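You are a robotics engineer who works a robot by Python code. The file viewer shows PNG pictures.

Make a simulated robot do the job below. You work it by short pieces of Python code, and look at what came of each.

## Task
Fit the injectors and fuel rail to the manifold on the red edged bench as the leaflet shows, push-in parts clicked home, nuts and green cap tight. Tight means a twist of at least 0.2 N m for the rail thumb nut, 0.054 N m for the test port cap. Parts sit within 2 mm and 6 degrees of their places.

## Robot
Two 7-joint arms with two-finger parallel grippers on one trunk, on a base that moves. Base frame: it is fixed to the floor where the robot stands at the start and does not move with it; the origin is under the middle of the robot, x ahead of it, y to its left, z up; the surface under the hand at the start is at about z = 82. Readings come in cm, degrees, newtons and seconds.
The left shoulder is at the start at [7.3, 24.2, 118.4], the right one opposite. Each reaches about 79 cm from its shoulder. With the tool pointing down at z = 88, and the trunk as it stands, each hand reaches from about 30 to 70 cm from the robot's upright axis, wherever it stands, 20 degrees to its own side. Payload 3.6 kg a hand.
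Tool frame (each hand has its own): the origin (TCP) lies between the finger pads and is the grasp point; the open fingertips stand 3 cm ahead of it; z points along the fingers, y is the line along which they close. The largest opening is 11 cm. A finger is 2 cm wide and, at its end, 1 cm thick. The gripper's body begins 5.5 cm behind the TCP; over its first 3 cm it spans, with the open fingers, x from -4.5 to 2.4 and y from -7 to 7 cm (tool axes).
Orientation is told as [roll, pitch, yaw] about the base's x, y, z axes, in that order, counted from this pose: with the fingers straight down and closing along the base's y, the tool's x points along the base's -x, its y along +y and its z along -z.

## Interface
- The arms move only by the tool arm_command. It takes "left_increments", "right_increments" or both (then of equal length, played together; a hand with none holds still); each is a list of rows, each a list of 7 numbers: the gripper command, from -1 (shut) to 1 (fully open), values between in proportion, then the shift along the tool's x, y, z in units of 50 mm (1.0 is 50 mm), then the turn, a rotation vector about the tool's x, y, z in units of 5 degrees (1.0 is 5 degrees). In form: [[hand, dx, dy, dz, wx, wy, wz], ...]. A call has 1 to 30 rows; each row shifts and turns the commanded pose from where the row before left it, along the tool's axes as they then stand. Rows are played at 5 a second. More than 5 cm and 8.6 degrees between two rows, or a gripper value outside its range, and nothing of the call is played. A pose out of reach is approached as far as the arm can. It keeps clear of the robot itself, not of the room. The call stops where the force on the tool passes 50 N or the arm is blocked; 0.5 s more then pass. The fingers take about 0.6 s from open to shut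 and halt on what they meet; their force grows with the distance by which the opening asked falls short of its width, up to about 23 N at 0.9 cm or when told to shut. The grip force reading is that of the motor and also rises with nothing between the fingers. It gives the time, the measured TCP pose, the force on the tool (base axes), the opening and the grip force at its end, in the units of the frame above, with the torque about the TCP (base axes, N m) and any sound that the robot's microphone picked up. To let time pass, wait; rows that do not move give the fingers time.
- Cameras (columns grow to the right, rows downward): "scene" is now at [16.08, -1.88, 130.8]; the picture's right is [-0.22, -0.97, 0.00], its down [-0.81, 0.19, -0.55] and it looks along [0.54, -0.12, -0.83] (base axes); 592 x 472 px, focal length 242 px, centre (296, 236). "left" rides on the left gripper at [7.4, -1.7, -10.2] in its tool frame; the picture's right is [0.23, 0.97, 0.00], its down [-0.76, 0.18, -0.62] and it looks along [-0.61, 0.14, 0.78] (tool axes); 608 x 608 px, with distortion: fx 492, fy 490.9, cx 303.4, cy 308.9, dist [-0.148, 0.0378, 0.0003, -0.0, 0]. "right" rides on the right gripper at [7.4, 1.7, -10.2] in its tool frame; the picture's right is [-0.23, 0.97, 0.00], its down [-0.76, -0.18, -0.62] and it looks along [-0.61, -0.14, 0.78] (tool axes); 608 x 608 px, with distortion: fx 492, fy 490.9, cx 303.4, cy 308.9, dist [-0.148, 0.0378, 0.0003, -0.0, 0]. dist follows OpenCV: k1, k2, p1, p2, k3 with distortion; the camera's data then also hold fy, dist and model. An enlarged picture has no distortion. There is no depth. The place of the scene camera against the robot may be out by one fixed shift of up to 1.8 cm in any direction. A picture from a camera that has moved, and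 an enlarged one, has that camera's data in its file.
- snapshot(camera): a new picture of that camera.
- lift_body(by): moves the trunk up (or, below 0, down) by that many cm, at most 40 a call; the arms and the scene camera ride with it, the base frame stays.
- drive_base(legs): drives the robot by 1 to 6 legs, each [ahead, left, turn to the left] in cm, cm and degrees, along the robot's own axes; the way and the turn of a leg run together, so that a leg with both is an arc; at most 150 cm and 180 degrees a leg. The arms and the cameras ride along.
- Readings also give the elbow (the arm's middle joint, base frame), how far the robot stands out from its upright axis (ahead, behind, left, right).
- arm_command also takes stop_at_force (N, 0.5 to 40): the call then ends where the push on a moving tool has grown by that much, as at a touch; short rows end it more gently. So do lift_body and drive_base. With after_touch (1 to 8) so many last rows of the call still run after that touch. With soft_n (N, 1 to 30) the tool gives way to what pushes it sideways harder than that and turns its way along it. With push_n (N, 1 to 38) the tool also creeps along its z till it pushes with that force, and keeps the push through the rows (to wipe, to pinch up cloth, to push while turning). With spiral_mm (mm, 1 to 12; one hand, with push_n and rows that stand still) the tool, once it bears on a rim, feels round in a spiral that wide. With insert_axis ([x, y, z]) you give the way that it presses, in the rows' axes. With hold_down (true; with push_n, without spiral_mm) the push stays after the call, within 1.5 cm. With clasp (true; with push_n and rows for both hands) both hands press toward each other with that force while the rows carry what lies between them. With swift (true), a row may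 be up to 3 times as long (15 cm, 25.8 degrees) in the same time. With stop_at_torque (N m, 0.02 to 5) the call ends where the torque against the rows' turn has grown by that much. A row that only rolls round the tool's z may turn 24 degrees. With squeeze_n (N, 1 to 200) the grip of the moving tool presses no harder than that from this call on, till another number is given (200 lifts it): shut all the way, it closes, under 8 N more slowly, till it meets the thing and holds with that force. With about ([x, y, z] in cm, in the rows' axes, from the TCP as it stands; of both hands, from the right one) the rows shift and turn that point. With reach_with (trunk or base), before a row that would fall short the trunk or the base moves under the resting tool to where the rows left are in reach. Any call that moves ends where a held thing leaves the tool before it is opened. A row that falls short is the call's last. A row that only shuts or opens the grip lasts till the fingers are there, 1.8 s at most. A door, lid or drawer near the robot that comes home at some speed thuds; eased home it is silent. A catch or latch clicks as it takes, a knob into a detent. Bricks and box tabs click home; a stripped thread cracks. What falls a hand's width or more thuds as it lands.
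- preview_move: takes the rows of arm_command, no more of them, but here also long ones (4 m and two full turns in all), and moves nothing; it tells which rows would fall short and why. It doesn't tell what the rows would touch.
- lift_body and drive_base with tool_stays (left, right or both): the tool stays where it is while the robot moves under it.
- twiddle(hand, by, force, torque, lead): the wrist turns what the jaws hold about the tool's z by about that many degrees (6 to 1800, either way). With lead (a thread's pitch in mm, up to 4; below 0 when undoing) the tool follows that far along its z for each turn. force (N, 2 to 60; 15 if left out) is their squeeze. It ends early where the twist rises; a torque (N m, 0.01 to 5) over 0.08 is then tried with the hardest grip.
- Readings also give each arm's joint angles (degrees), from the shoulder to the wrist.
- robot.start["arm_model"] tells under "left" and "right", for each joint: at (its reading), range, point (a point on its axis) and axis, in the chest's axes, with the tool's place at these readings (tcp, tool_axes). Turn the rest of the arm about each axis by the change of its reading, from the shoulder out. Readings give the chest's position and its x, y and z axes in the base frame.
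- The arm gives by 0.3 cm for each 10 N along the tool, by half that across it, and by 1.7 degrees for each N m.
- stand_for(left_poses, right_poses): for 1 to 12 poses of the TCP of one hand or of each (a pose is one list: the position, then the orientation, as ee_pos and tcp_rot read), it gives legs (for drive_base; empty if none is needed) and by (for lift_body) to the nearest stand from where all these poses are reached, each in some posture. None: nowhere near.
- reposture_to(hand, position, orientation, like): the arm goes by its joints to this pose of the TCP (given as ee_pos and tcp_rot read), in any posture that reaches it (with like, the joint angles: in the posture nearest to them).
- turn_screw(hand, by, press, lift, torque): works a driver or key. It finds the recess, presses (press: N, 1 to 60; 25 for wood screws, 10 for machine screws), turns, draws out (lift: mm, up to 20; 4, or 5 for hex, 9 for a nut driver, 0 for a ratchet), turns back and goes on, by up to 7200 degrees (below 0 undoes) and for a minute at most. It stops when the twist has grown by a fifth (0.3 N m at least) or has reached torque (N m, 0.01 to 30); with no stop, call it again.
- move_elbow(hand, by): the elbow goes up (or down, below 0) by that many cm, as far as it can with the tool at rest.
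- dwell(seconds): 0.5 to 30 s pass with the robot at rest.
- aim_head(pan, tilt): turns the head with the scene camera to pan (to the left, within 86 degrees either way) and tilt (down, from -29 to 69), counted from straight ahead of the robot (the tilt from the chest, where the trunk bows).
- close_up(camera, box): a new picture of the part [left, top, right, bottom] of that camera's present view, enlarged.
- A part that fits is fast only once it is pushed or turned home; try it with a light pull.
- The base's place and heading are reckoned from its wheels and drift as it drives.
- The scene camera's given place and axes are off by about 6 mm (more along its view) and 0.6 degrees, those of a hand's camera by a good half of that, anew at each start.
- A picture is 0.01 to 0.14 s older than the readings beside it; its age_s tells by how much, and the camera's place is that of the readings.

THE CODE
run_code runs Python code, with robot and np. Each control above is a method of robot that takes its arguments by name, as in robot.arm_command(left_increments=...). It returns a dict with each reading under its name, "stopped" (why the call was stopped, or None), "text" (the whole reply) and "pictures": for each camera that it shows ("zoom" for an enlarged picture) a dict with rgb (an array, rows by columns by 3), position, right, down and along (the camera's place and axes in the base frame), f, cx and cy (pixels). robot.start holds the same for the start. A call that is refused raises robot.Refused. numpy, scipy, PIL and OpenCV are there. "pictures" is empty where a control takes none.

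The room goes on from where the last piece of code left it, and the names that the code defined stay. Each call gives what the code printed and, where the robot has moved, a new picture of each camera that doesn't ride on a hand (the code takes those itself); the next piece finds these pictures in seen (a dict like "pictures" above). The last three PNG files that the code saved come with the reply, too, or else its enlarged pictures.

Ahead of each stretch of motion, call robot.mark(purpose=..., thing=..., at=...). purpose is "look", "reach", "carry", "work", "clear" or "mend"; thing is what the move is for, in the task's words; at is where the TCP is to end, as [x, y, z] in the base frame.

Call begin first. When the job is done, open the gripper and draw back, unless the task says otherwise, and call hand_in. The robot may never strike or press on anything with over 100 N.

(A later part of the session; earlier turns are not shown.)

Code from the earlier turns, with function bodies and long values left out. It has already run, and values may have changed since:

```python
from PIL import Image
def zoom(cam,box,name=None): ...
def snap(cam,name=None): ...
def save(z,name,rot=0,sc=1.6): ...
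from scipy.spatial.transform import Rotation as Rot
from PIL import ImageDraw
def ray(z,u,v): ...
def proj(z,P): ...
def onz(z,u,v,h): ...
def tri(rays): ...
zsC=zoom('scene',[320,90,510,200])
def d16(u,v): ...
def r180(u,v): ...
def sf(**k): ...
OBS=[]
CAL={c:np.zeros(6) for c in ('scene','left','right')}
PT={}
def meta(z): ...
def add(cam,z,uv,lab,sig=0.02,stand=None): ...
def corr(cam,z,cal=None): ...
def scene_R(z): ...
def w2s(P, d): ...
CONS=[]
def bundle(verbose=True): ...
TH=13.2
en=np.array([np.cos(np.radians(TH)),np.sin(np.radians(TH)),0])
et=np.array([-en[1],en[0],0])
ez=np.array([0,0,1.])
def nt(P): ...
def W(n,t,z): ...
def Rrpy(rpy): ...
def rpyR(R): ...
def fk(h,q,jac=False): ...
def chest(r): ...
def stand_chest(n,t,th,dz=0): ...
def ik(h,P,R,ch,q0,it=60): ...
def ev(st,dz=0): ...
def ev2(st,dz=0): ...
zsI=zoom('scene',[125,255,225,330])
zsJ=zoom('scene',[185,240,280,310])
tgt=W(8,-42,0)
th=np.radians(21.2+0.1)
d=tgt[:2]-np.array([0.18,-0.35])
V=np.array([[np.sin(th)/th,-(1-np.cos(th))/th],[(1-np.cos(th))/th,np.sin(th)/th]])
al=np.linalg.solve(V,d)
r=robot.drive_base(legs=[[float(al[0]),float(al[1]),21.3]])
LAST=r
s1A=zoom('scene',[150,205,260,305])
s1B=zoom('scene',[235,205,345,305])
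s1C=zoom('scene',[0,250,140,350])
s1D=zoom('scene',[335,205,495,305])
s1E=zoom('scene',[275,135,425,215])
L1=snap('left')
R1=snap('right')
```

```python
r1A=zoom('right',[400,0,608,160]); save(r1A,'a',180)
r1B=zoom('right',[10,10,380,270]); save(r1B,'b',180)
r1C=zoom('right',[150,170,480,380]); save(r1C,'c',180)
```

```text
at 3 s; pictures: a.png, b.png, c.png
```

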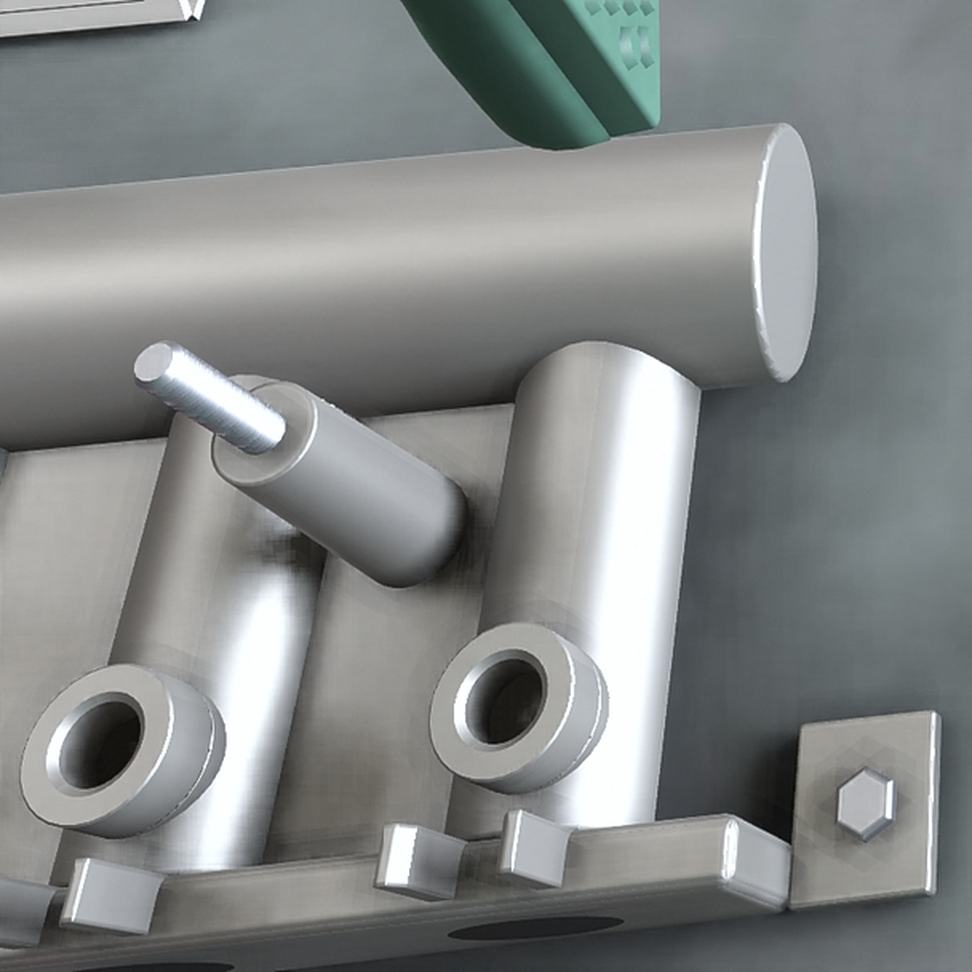

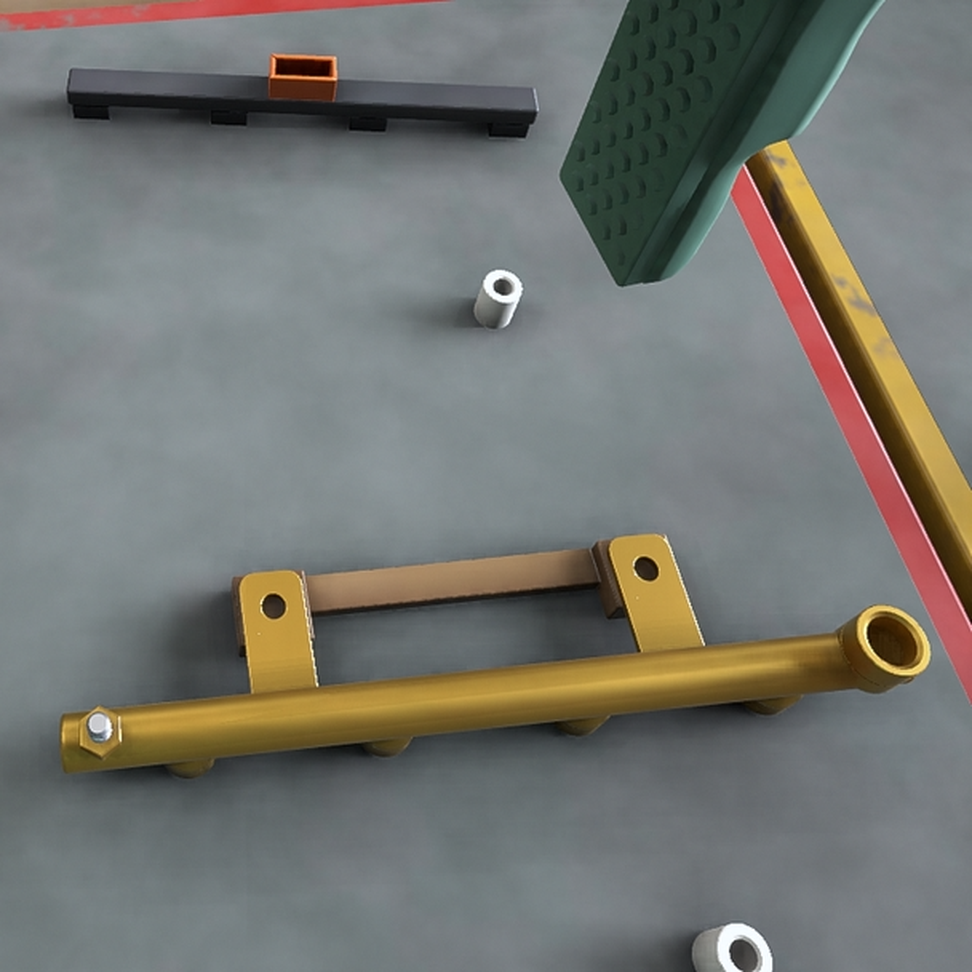

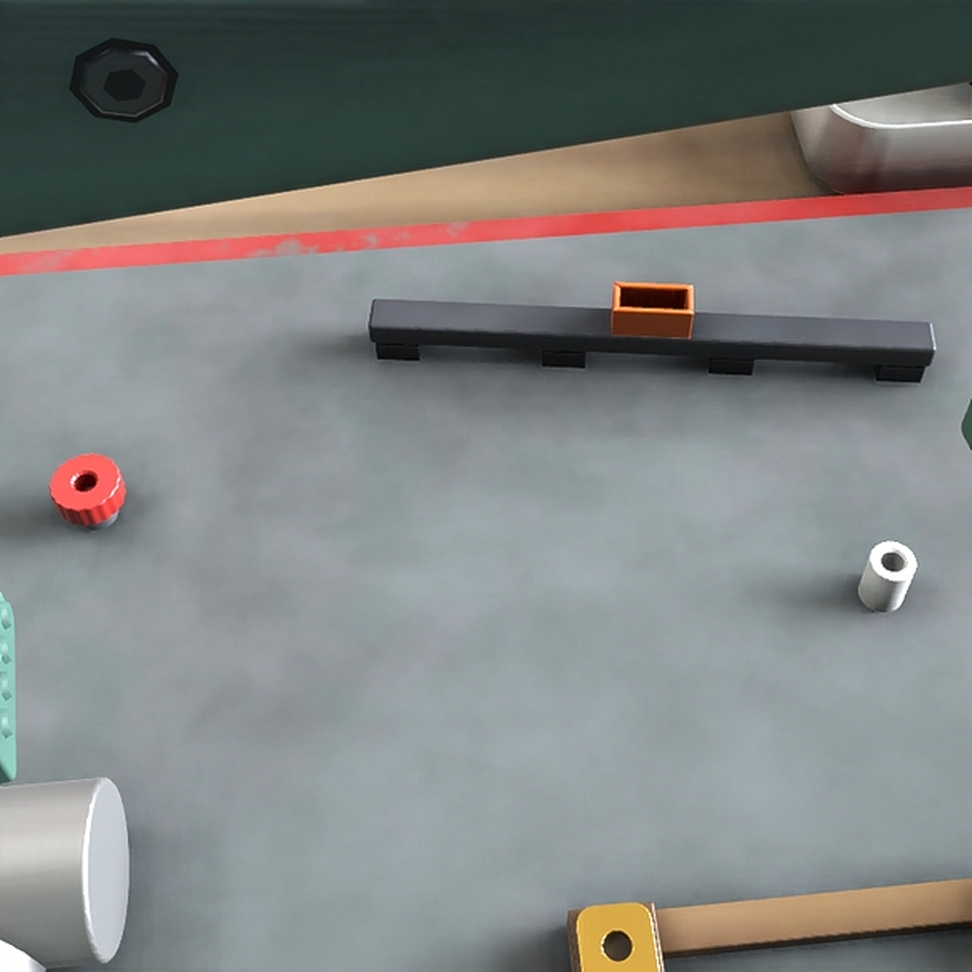

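```python
l1A=zoom('left',[330,0,570,250]); save(l1A,'a',180)
l1B=zoom('left',[30,60,370,300]); save(l1B,'b',180)
s1F=zoom('scene',[95,170,245,250]); save(s1F,'c'); s1G=zoom('scene',[265,305,340,365]); s1G_=Image.fromarray(s1G['rgb']); 
im=Image.open('c.png'); im2=Image.new('RGB',(im.width+592,im.height)); im2.paste(im,(0,0)); im2.paste(s1G_,(im.width,0)); im2.save('c.png'); print(im.width)
```

```text
947
at 3 s; pictures: a.png, b.png, c.png
```

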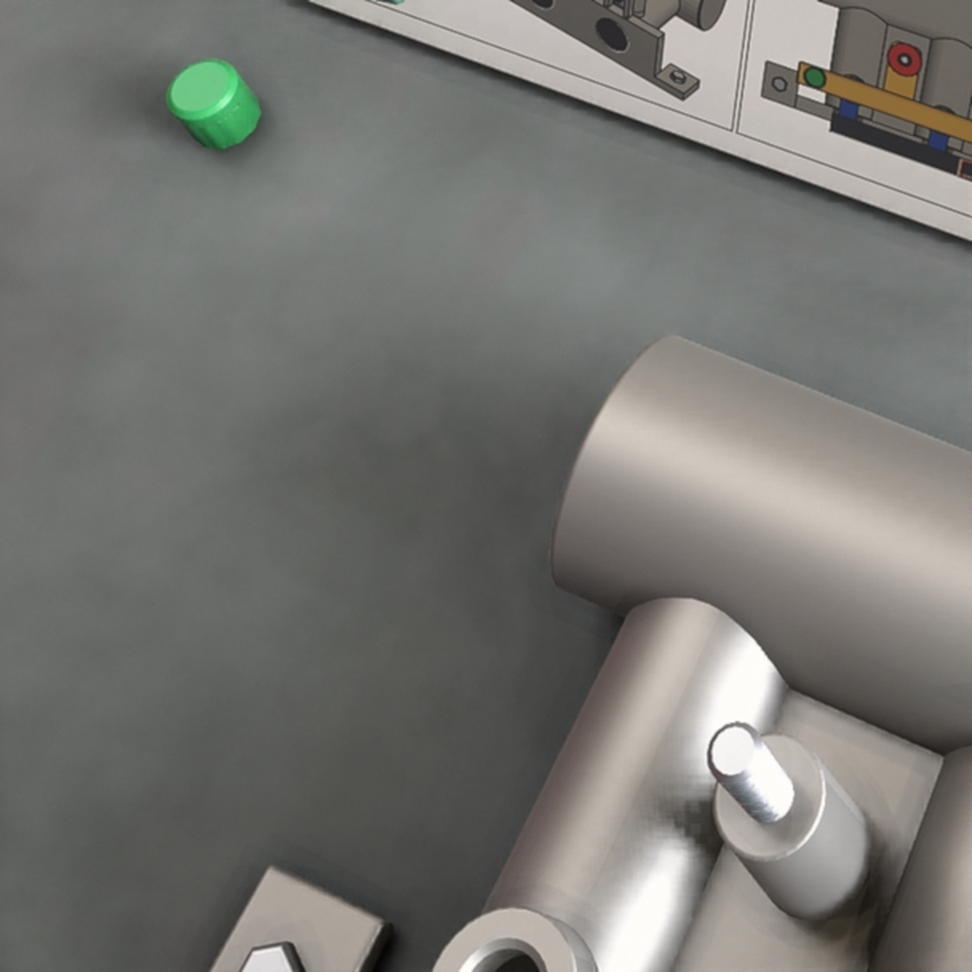

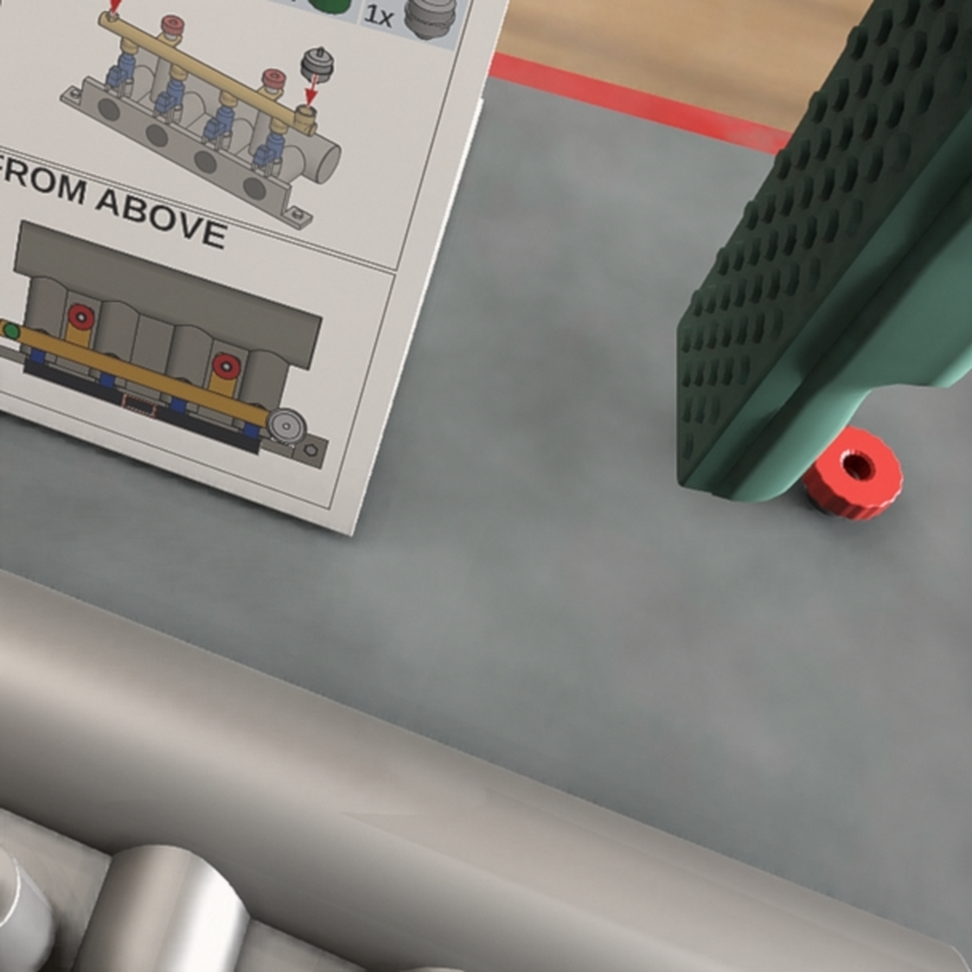

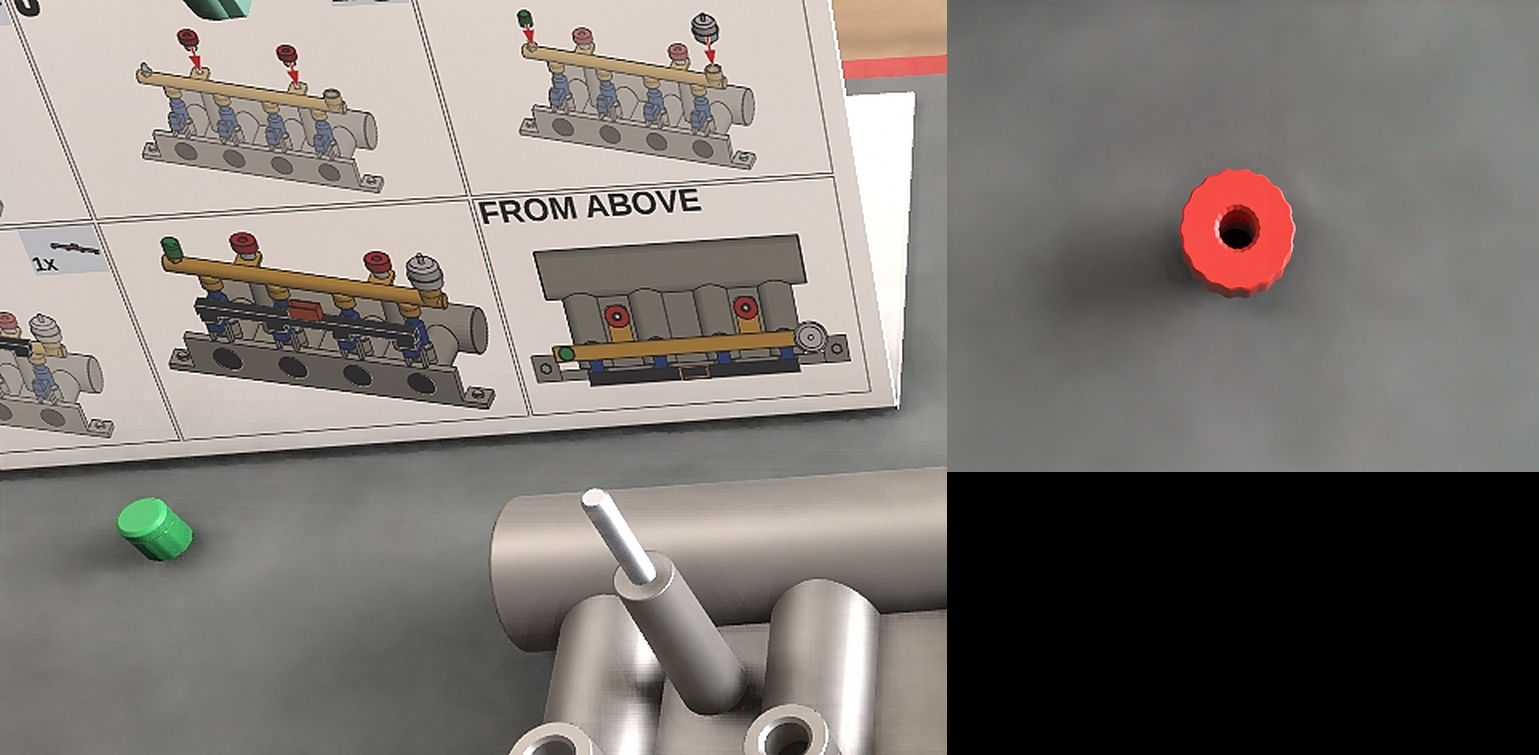

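```python
for o in OBS: o['st']=1
STAND=0; DRIFT={0:np.zeros(3),1:np.zeros(3)}
POSE={}
def pkey(cam,z): return (cam,)+tuple(np.round(z['position'],2))+tuple(np.round(z['along'],4))
def corr(cam,z,cal=None):
    c=CAL[cam]+POSE.get(pkey(cam,z),np.zeros(6))*0; A=np.c_[z['right'],z['down'],z['along']]
    U,_,Vt=np.linalg.svd(A);A=U@Vt
    p=POSE.get(pkey(cam,z),np.zeros(6)); c=c+p
    A2=A@Rot.from_rotvec(np.radians(c[3:])).as_matrix()
    o=dict(z); o['position']=np.array(z['position'])+A@c[:3]; o['right'],o['down'],o['along']=A2.T
    return o
SD={}
def bundle(show=None,psig=(.03,.07),quiet=False):
    from collections import Counter
    cnt=Counter(o['lab'] for o in OBS); labs=sorted(l for l in cnt if cnt[l]>1 or l in PT)
    obs=[o for o in OBS if o['lab'] in labs]; cams=['scene','left','right']
    for l in labs:
        if l not in PT: PT[l]=tri([ray(corr(o['cam'],o['z']),*o['uv']) for o in obs if o['lab']==l])[0]
    for o in obs:
        if 'dc' not in o:
            z=o['z']; A=np.c_[z['right'],z['down'],z['along']];U,_,Vt=np.linalg.svd(A);o['A']=U@Vt
            _,d=ray(z,*o['uv']); dc=np.linalg.solve(A,d); o['dc']=dc/dc[2]
    keys=sorted({pkey(o['cam'],o['z']) for o in obs}); nk=len(keys)
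    ki=np.array([keys.index(pkey(o['cam'],o['z'])) for o in obs]); ci=np.array([cams.index(o['cam']) for o in obs]); li=np.array([labs.index(o['lab']) for o in obs])
    st=np.array([o['st'] for o in obs]); A=np.array([o['A'] for o in obs]); C=np.array([o['z']['position'] for o in obs],float); dc=np.array([o['dc'] for o in obs]); sg=np.array([o['sig'] for o in obs])
    x0=np.concatenate([CAL[c] for c in cams]+[DRIFT[1]]+[POSE.get(k,np.zeros(6)) for k in keys]+[PT[l] for l in labs]); P0=np.array([PT[l] for l in labs])
    def res(x,raw=False):
        cal=x[:18].reshape(3,6); d=x[18:21]; po=x[21:21+6*nk].reshape(nk,6); P=x[21+6*nk:].reshape(-1,3)
        Q=P[li].copy(); c,s=np.cos(np.radians(d[2])),np.sin(np.radians(d[2])); m=st==1
        q=Q[m,:2]-[53,-23]; Q[m,:2]=q@np.array([[c,s],[-s,c]])+[53,-23]+d[:2]
        cc=cal[ci]+po[ki]; q=np.einsum('nji,nj->ni',A,Q-C)-cc[:,:3]; w=np.radians(cc[:,3:]); wq=np.cross(w,q); q=q-wq+.5*np.cross(w,wq)
        e=q[:,:2]-dc[:,:2]*q[:,2:]
        if raw: return e
        Pd=dict(zip(labs,P))
        return np.concatenate([(e/sg[:,None]).ravel(),cal[0]/[1.2,1.2,1.2,.45,.45,.45],(cal[1:]/[.2,.2,.3,.25,.25,.25]).ravel(),d/2,(po/np.repeat(psig,3)).ravel(),(P-P0).ravel()/20]+[np.atleast_1d(f(Pd)) for f in CONS])
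    x=x0.copy()
    for it in range(3):
        r0=res(x); J=np.empty((len(r0),len(x)))
        for i in range(len(x)):
            xx=x.copy(); xx[i]+=1e-4; J[:,i]=(res(xx)-r0)/1e-4
        H=J.T@J; x=x-np.linalg.solve(H,J.T@r0)
    sd=np.sqrt(np.diag(np.linalg.inv(H)))
    for i,c in enumerate(cams): CAL[c]=x[6*i:6*i+6].copy()
    DRIFT[1]=x[18:21].copy()
    for i,k in enumerate(keys): POSE[k]=x[21+6*i:27+6*i].copy()
    for i,l in enumerate(labs): PT[l]=x[21+6*nk+3*i:][:3].copy(); SD[l]=sd[21+6*nk+3*i:][:3]
    e=np.linalg.norm(res(x,True),axis=1)
    if quiet: return
    print('chi2',round(float(res(x)@res(x)),1),'dof',len(r0)-len(x)-3*len(labs),'drift',DRIFT[1])
    for i,c in enumerate(cams): print(c,CAL[c],sd[6*i:6*i+6])
    for i,l in enumerate(labs):
        if show is None or l in show: print(l,nt(PT[l]),SD[l],'n',int((li==i).sum()),'maxres',round(e[li==i].max(),3))
    for o,ee in zip(obs,e):
        if ee>3*o['sig']: print('OUT',o['lab'],o['cam'],round(ee,3))
def addS(z,d,sig=.03,st=None):
    for k,uv in d.items(): add('scene',z,d16(*uv),k,sig,st)
def addH(cam,z,d,sig=.02):
    for k,uv in d.items(): add(cam,z,r180(*uv),k,sig)
addS(s1A,dict(b1=(299.5,495.5),b2=(583,473),b3=(861,451),s1=(352,181),p1=(413,275)))
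addS(s1B,dict(b3=(219,451),b4=(494,429),s2=(327,137),p2=(341,233),bolt2=(702,543)))
addS(s1C,dict(i3=(134,424),i4=(346,406),reg=(628,405)),.04)
addS(s1D,dict(spB=(433,33),spA=(713,565),h1=(238.5,301),h2=(596,273.5),tp=(107,369),cup=(852,313)),.04)
addS(s1E,dict(nutB=(95.5,446),spB=(840,515),box=(602,292)),.04)
addS(s1F,dict(cap=(141,514),Lnut1=(617,316),Lnut2=(745.5,307),Lcap=(567,353.5),Lc1=(180,440)))
add('scene',s1G,(1237.5-947,227.5),'nutA',.03)
addH('right',r1A,dict(b3=(95,745),b4=(502,702),s2=(153,362),p2=(263,431),bolt2=(862,801)))
addH('right',r1B,dict(spB=(502,287),spA=(743,952),h1=(273,606),h2=(646,569),tp=(97,722),cup=(893,642),box=(304,67)),.03)
addH('right',r1C,dict(nutB=(85,482),spB=(893,561),box=(653,298)),.03)
addH('left',l1A,dict(cap=(199,88),s1=(733,751),p1=(771,797),Lnut1=(904,60),Lcap=(815,77)))
addH('left',l1B,dict(nutB=(857,465),Lnut1=(81,317),Lnut2=(226,366)),.03)
for k,uv in dict(i1=(49,255),i2=(228,183),i3=(396,115),i4=(556,52)).items(): add('scene',zsI,uv,k,.03,1)
for k,uv in dict(i3=(43,218),i4=(210,152),reg=(393,106)).items(): add('scene',zsJ,uv,k,.03,1)
addS(zsC,dict(nutB=(61,346),spB=(503,277),h2=(669,380),cup=(826,349)),.06,1)
PT['i1']=W(39,12.6,90.5);PT['i2']=W(39,7.6,90.5)
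CONS.append(lambda P:[(P['i3'][2]-P[k][2])/.02 for k in ('i1','i2','i4')])
bundle()
```

```text
chi2 103.0 dof 133 drift [-0.022  0.387  0.159]
scene [ 1.176  0.521 -1.041 -0.382  0.112 -0.141] [0.161 0.2   0.246 0.124 0.123 0.15 ]
left [-0.188 -0.177  0.386 -0.029  0.051 -0.088] [0.182 0.158 0.233 0.139 0.13  0.142]
right [ 0.218  0.122 -0.439 -0.091 -0.098  0.014] [0.194 0.151 0.211 0.119 0.134 0.142]
Lc1 [62.785 -4.836 83.058] [0.258 0.489 0.501] n 3 maxres 0.029
Lcap [ 64.108 -20.315  85.074] [0.266 0.353 0.477] n 5 maxres 0.023
Lnut1 [ 64.763 -22.581  86.28 ] [0.271 0.336 0.466] n 6 maxres 0.029
Lnut2 [ 64.784 -27.516  86.258] [0.277 0.295 0.467] n 4 maxres 0.016
b1 [ 44.875 -23.853  87.991] [0.193 0.285 0.442] n 4 maxres 0.04
b2 [ 44.869 -31.081  87.986] [0.188 0.229 0.442] n 3 maxres 0.035
b3 [ 44.826 -38.306  87.993] [0.185 0.186 0.442] n 5 maxres 0.03
b4 [ 44.803 -45.54   87.995] [0.186 0.162 0.442] n 4 maxres 0.023
bolt1 [ 43.314 -18.129  82.965] [0.205 0.33  0.49 ] n 3 maxres 0.037
bolt2 [ 43.197 -51.263  83.137] [0.19  0.168 0.493] n 2 maxres 0.053
box [ 75.728 -70.267  85.5  ] [0.469 0.25  0.5  ] n 3 maxres 0.033
cap [58.79  -4.886 83.606] [0.239 0.479 0.491] n 4 maxres 0.078
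cup [ 46.129 -86.189  86.57 ] [0.259 0.424 0.471] n 3 maxres 0.057
h1 [ 50.267 -65.142  83.844] [0.234 0.231 0.485] n 4 maxres 0.042
h2 [ 50.247 -79.631  83.785] [0.268 0.354 0.494] n 3 maxres 0.032
i1 [39.849 13.049 89.172] [0.283 0.61  0.437] n 1 maxres 0.0
i2 [39.843  7.799 89.172] [0.269 0.56  0.437] n 1 maxres 0.0
i3 [39.842  2.578 89.172] [0.254 0.51  0.437] n 3 maxres 0.012
i4 [39.803 -2.64  89.172] [0.242 0.461 0.436] n 3 maxres 0.024
nutA [ 31.857 -46.091  84.126] [0.206 0.166 0.479] n 3 maxres 0.022
nutB [ 69.744 -46.957  83.931] [0.343 0.192 0.491] n 4 maxres 0.049
p1 [ 48.876 -27.496  91.862] [0.191 0.261 0.408] n 4 maxres 0.041
p2 [ 48.839 -41.939  91.861] [0.193 0.172 0.408] n 4 maxres 0.043
reg [39.928 -8.367 87.393] [0.229 0.41  0.451] n 4 maxres 0.073
s1 [ 48.872 -27.483  95.988] [0.19  0.261 0.371] n 4 maxres 0.039
s2 [ 48.837 -41.93   95.986] [0.192 0.172 0.371] n 4 maxres 0.05
spA [ 38.097 -78.463  84.173] [0.212 0.361 0.483] n 4 maxres 0.072
spB [ 62.965 -77.344  84.112] [0.356 0.315 0.494] n 5 maxres 0.06
tp [ 46.326 -58.486  86.539] [0.203 0.192 0.457] n 4 maxres 0.036
at 3 s; pictures: none, as the robot has not moved
```

```python
def old(P): return w2s(P,DRIFT[1])
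def circ(c,r,n=48): 
    a=np.linspace(0,2*np.pi,n+1); return np.array(c)+np.c_[r*np.cos(a),r*np.sin(a),0*a]
def over(cam,z,curves,name,rot=False,sc=1.6,st=0,cols=('yellow','red','cyan','lime','magenta','white')):
    cz=corr(cam,z); im=Image.fromarray(z['rgb']); w,h=im.size; im=im.resize((int(w*sc),int(h*sc)),Image.LANCZOS); d=ImageDraw.Draw(im)
    for i,c in enumerate(curves):
        c=np.atleast_2d(c)
        if st: c=np.array([old(p) for p in c])
        uv=(proj(cz,c)+.5)*sc-.5
        if len(uv)==1: d.line([uv[0,0]-5,uv[0,1],uv[0,0]+5,uv[0,1]],fill=cols[i%len(cols)]); d.line([uv[0,0],uv[0,1]-5,uv[0,0],uv[0,1]+5],fill=cols[i%len(cols)])
        else: d.line([tuple(p) for p in uv],fill=cols[i%len(cols)],width=1)
    if rot: im=im.rotate(180)
    if name: im.save(name+'.png')
    return im
def at(P,z): return np.array([P[0],P[1],z])
def rect(c,a,b,ang=0):
    u=Rot.from_euler('z',ang,degrees=True).apply(en);v=np.cross(ez,u); return np.array([c+sx*a*u+sy*b*v for sx,sy in((1,1),(1,-1),(-1,-1),(-1,1),(1,1))])
s1H=zoom('scene',[30,290,110,345])
I=PT['i4']
cv=[circ(at(I,89.17),.4),circ(at(I,88.6),.6),circ(at(I,87.7),.55),circ(at(I,86.6),1.0),circ(at(I,84),1.0),circ(at(I,83.3),1.0),rect(at(I,86.6)-2.6*en,.35,.5),rect(at(I,85.4)-2.0*en,1.0,.6)]
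over('scene',s1H,cv,'a'); over('scene',zsJ,cv,'b',st=1)
save(s1H,'c')
```

```text
at 3 s; pictures: a.png, b.png, c.png
```

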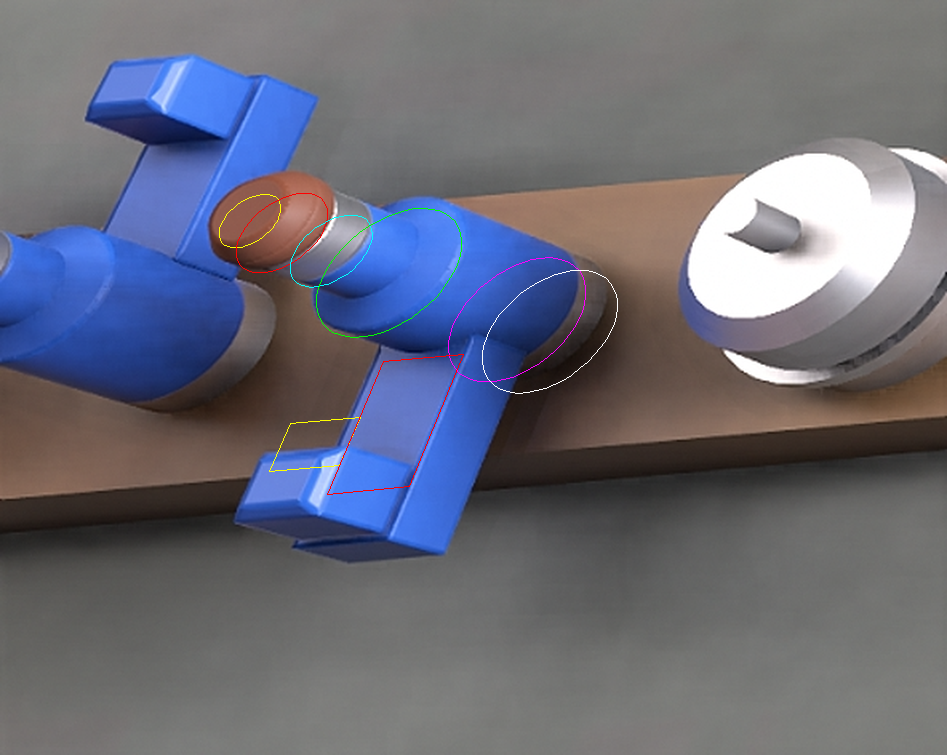

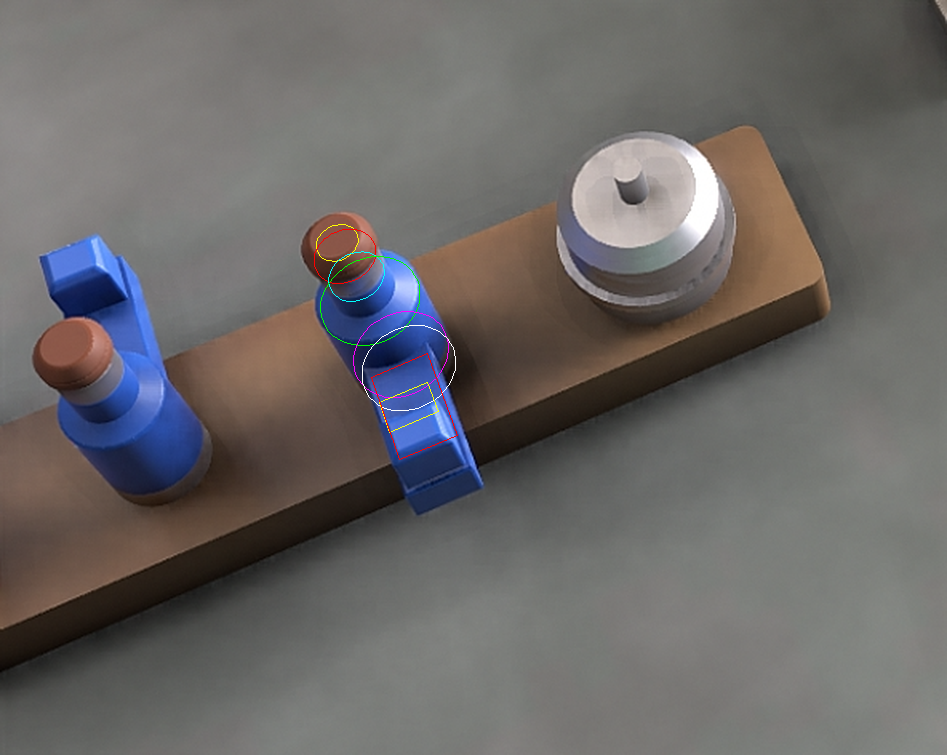

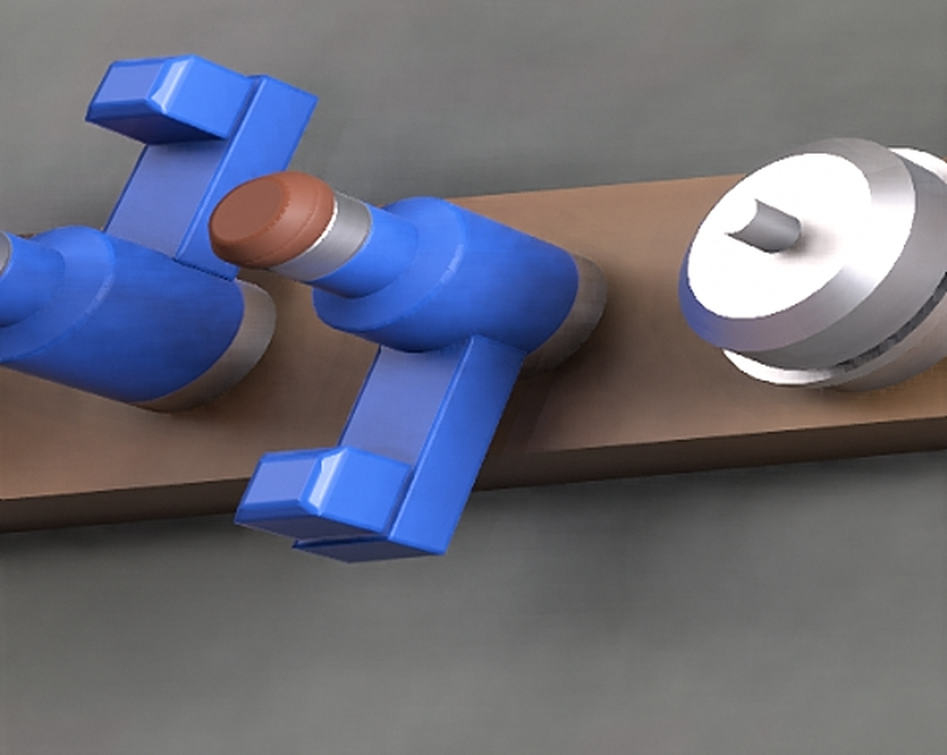

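```python
from scipy.spatial.transform import Slerp
GR={'left':1.0,'right':1.0}
def gw(w): return float(np.clip(2*w/11-1,-1,1))
def pose(h): return np.array(LAST[h+'_ee_pos'],float),Rrpy(LAST[h+'_tcp_rot'])
def yawof(h): return rpyR(pose(h)[1])[2]
def curve(pts,blend):
    pts=[np.array(p,float) for p in pts]; out=[pts[0]]; seg=[0.]
    for i in range(1,len(pts)-1):
        a,b,c=pts[i-1],pts[i],pts[i+1]; la,lc=np.linalg.norm(b-a),np.linalg.norm(c-b)
        ra=min(blend,la*(1 if i==1 else .5)*.95); rc=min(blend,lc*(1 if i==len(pts)-2 else .5)*.95)
        p0=b+(a-b)*ra/la; p2=b+(c-b)*rc/lc
        for s in np.linspace(0,1,20): out.append((1-s)**2*p0+2*s*(1-s)*b+s*s*p2)
    out.append(pts[-1]); out=np.array(out); s=np.r_[0,np.cumsum(np.linalg.norm(np.diff(out,axis=0),axis=1))]
    return out,s
def plan(h,pts,yaw=None,dyaw=None,g=None,v=4.2,blend=4,rw=(0,1),gwin=(0,.7),n=None,R1=None,ease=2.0):
    """pts: way points (base frame). yaw: final yaw; dyaw: explicit turn. rw: part of the path length over which it turns."""
    p0,Rs=pose(h); y0=yawof(h)
    if dyaw is None: dyaw=0 if yaw is None else (yaw-y0+180)%360-180
    if R1 is None: R1=Rrpy([0,0,y0+dyaw])
    Rz=lambda a:Rot.from_euler('z',a,degrees=True).as_matrix()
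    tilt=Rot.from_matrix(Rz(-dyaw)@R1@Rs.T).as_rotvec()
    C,s=curve([p0]+list(pts),blend); L=max(s[-1],1e-6)
    u=np.linspace(0,1,600); P=np.c_[[np.interp(u*L,s,C[:,k]) for k in range(3)]].T
    f=np.clip((u-rw[0])/(rw[1]-rw[0]),0,1)
    cost=np.maximum(np.diff(u)*L/v,np.abs(np.diff(f))*abs(dyaw)/8.2)+1e-9; T=np.r_[0,np.cumsum(cost)]; tot=T[-1]
    e=min(ease,tot); N=max(int(np.ceil(tot+e)),1)
    if n: N=max(N,n)
    tt=np.linspace(0,N,400); e2=max(min(N-tot,N/2),1e-3) if not n else max(min(ease+1,N-tot,N/2),1e-3)
    vel=np.minimum(1,np.minimum(tt,N-tt)/e2+1e-6); pr=np.cumsum(vel); pr=(pr-pr[0])/(pr[-1]-pr[0])
    us=np.interp(np.interp(np.arange(1,N+1),tt,pr)*tot,T,u)
    rows=[]; p,R=p0,Rs; g0=GR[h]; g1=g0 if g is None else g
    for k,uu in enumerate(us):
        pn=np.array([np.interp(uu,u,P[:,j]) for j in range(3)]); ff=np.interp(uu,u,f)
        Rn=Rz(dyaw*ff)@Rot.from_rotvec(tilt*ff).as_matrix()@Rs
        gg=g0+(g1-g0)*np.clip(((k+1)/N-gwin[0])/(gwin[1]-gwin[0]),0,1)
        rows.append([float(gg)]+list(map(float,R.T@(pn-p)/5))+list(map(float,np.degrees(Rot.from_matrix(R.T@Rn).as_rotvec())/5))); p,R=pn,Rn
    return rows
def still(h,n,g=None): return [[GR[h] if g is None else g,0,0,0,0,0,0] for _ in range(n)]
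def brief(r,hs=('left','right')):
    for h in hs:
        print(h,'nt',nt(np.array(r[h+'_ee_pos'])),'rot',np.array(r[h+'_tcp_rot'])-[0,0,TH],'F',r[h+'_wrist_force'],'T',r[h+'_wrist_torque'],'w',r[h+'_grip_width'],'gf',r[h+'_grip_force'],'q',np.round(r[h+'_joint angles']).astype(int).tolist())
    known=('clock','left_','right_','trunk travel','robot x','stands out','chest','head pan')
    print('t',r['clock'],'stopped',r['stopped'],'|',' / '.join(l for l in r['text'].split('\n') if not l.startswith(known)))
def run(left=None,right=None,quiet=False,**kw):
    global LAST
    d={k:list(v) for k,v in (('left',left),('right',right)) if v}; N=max(len(v) for v in d.values())
    for k in d: d[k]+=[[d[k][-1][0],0,0,0,0,0,0]]*(N-len(d[k]))
    for i in range(0,N,30):
        r=robot.arm_command(**{k+'_increments':v[i:i+30] for k,v in d.items()},**kw); LAST=r
        for k in d: GR[k]=d[k][i:i+30][-1][0]
        if r['stopped']: break
    if not quiet: brief(r,list(d))
    return r
def prev(left=None,right=None):
    d={k:list(v) for k,v in (('left',left),('right',right)) if v}; N=max(len(v) for v in d.values())
    for k in d: d[k]+=[[d[k][-1][0],0,0,0,0,0,0]]*(N-len(d[k]))
    r=robot.preview_move(**{k+'_increments':v[:30] for k,v in d.items()}); print(N,'rows:',r['text'])
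def mark(p,t,P): robot.mark(purpose=p,thing=t,at=[round(float(x),2) for x in P])
hl=at(PT['i4'],94.0); hr=at(PT['spB'],93)
rl=plan('left',[at(PT['i4'],101)-3*et+1*en,hl],yaw=TH,g=gw(3.7),blend=8)
rr=plan('right',[at(PT['spB'],102),hr],yaw=TH-45,g=gw(3.5),blend=8)
n=max(len(rl),len(rr))
rl=plan('left',[at(PT['i4'],101)-3*et+1*en,hl],yaw=TH,g=gw(3.7),blend=8,n=n)
rr=plan('right',[at(PT['spB'],102),hr],yaw=TH-45,g=gw(3.5),blend=8,n=n)
print(np.array(rl));print(np.array(rr)); prev(rl,rr)
```

```text
[[ 0.828  0.06   0.172  0.079 -0.001  0.     0.041]
 [ 0.655  0.178  0.505  0.232 -0.003  0.     0.12 ]
 [ 0.483  0.262  0.72   0.332 -0.005  0.001  0.171]
 [ 0.311  0.275  0.72   0.334 -0.005  0.     0.172]
 [ 0.138  0.286  0.716  0.334 -0.005  0.     0.172]
 [-0.034  0.296  0.711  0.335 -0.005  0.     0.172]
 [-0.207  0.299  0.694  0.365 -0.005  0.     0.172]
 [-0.327  0.265  0.624  0.493 -0.005  0.     0.172]
 [-0.327  0.204  0.508  0.625 -0.004  0.     0.171]
 [-0.327  0.099  0.271  0.494 -0.003  0.     0.117]
 [-0.327  0.025  0.075  0.17  -0.001  0.     0.038]]
[[ 0.823 -0.111 -0.124  0.113  0.     0.     0.283]
 [ 0.646 -0.335 -0.356  0.334  0.     0.     0.835]
 [ 0.469 -0.509 -0.467  0.472  0.     0.     1.179]
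 [ 0.292 -0.556 -0.414  0.474  0.     0.     1.184]
 [ 0.115 -0.596 -0.355  0.474  0.     0.     1.184]
 [-0.063 -0.629 -0.292  0.474  0.     0.     1.184]
 [-0.24  -0.614 -0.211  0.53   0.     0.     1.184]
 [-0.364 -0.47  -0.109  0.684  0.     0.     1.184]
 [-0.364 -0.25  -0.031  0.793  0.     0.     1.177]
 [-0.364 -0.046 -0.001  0.579  0.     0.     0.82 ]
 [-0.364  0.     0.     0.19   0.     0.     0.268]]
11 rows: every row is in reach
at 3 s; pictures: scene
```

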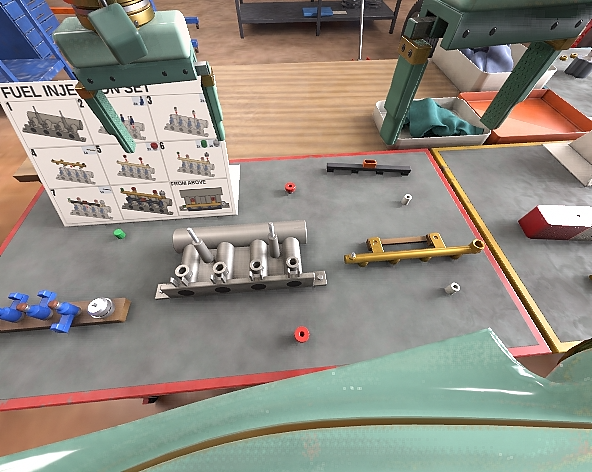

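```python
mark('reach','injector',hl)
r=run(rl,rr)
L=snap('left');R=snap('right')
Image.fromarray(np.hstack([L['rgb'][::-1,::-1],R['rgb'][::-1,::-1]])).save('c.png')
def zat(cam,P,half):
    z=snap(cam); uv=proj(corr(cam,z),P)[0]; h,w=z['rgb'].shape[:2]; hy=half*h/w
    u=float(np.clip(uv[0],half,w-half)); v=float(np.clip(uv[1],hy,h-hy))
    return zoom(cam,[u-half,v-hy,u+half,v+hy])
l2=zat('left',at(PT['i4'],87.5),130); save(l2,'a',180)
```

```text
left nt [39.952 -2.643 94.06 ] rot [0.  0.1 0. ] F [0.2, 0.4, -0.1] T [0.01, 0.0, 0.02] w 3.68 gf 0.0 q [102, 80, -105, 126, 113, -97, 68]
right nt [ 62.786 -77.392  93.03 ] rot [ -0.1  -0.1 -44.9] F [-0.6, 0.6, 0.2] T [-0.01, 0.01, -0.01] w 3.51 gf 0.0 q [89, 64, -88, 90, -125, 100, -132]
t 5.4 stopped None | left joints allow a turn about the tool's z of: [240.0, -100.0] / right joints allow a turn about the tool's z of: [320.0, -40.0]
at 5 s; pictures: scene, c.png, a.png
```

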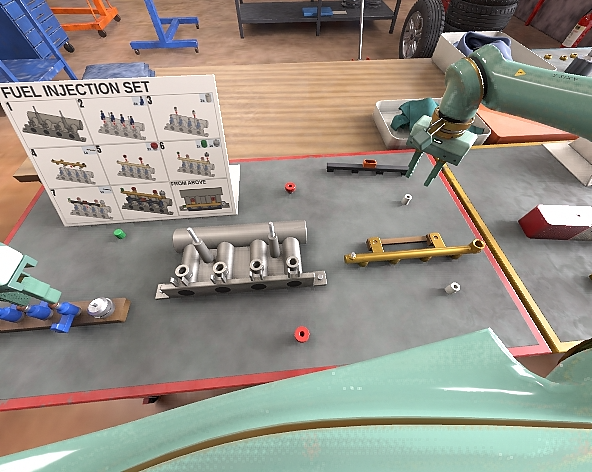

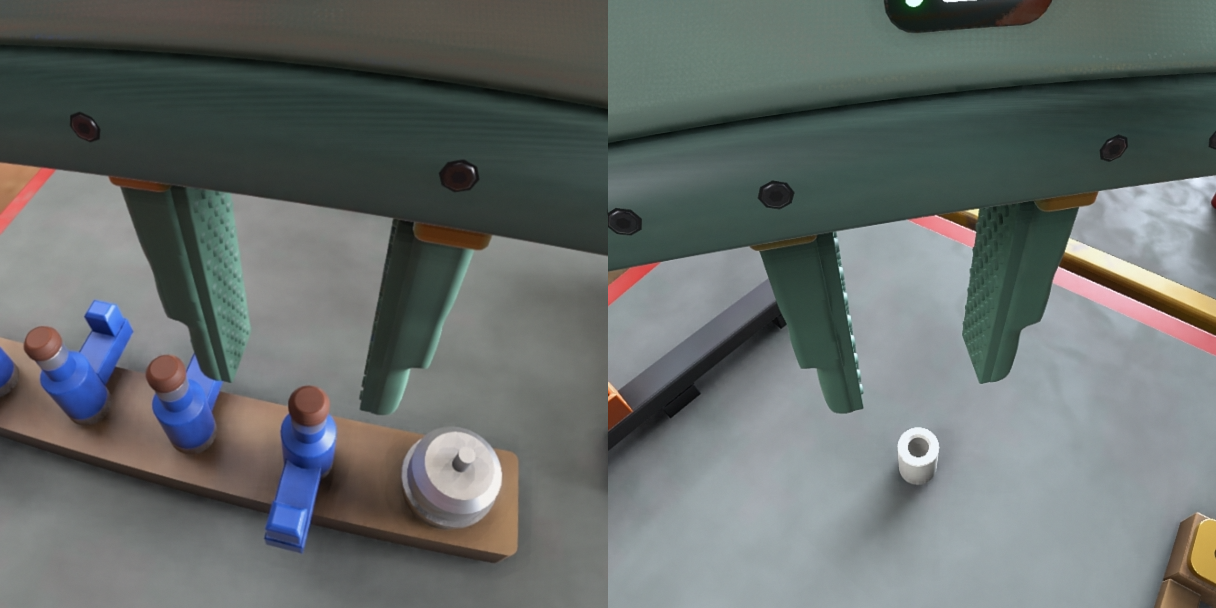

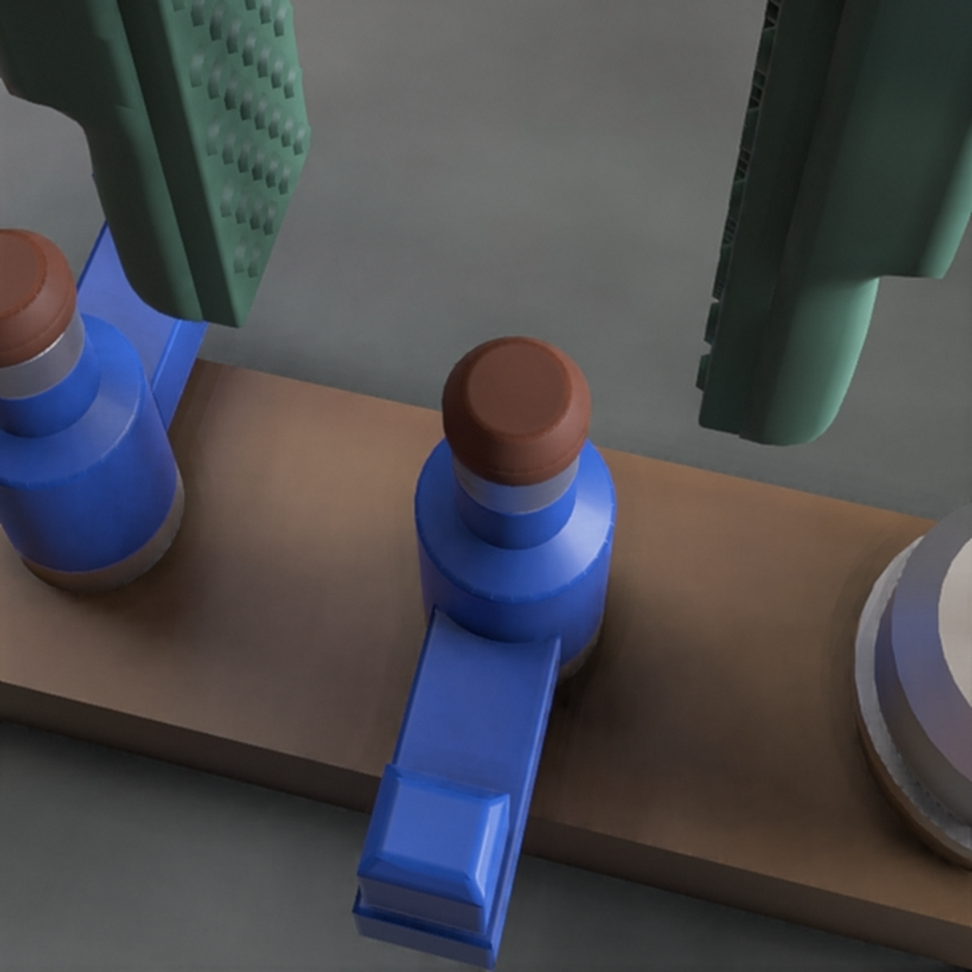

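```python
l2b=zoom('left',[370,130,600,360]); save(l2b,'a',180)
l2c=zoom('left',[80,70,400,300]); save(l2c,'b',180)
r2=zoom('right',[190,100,440,300]); save(r2,'c',180)
```

```text
at 5 s; pictures: a.png, b.png, c.png
```

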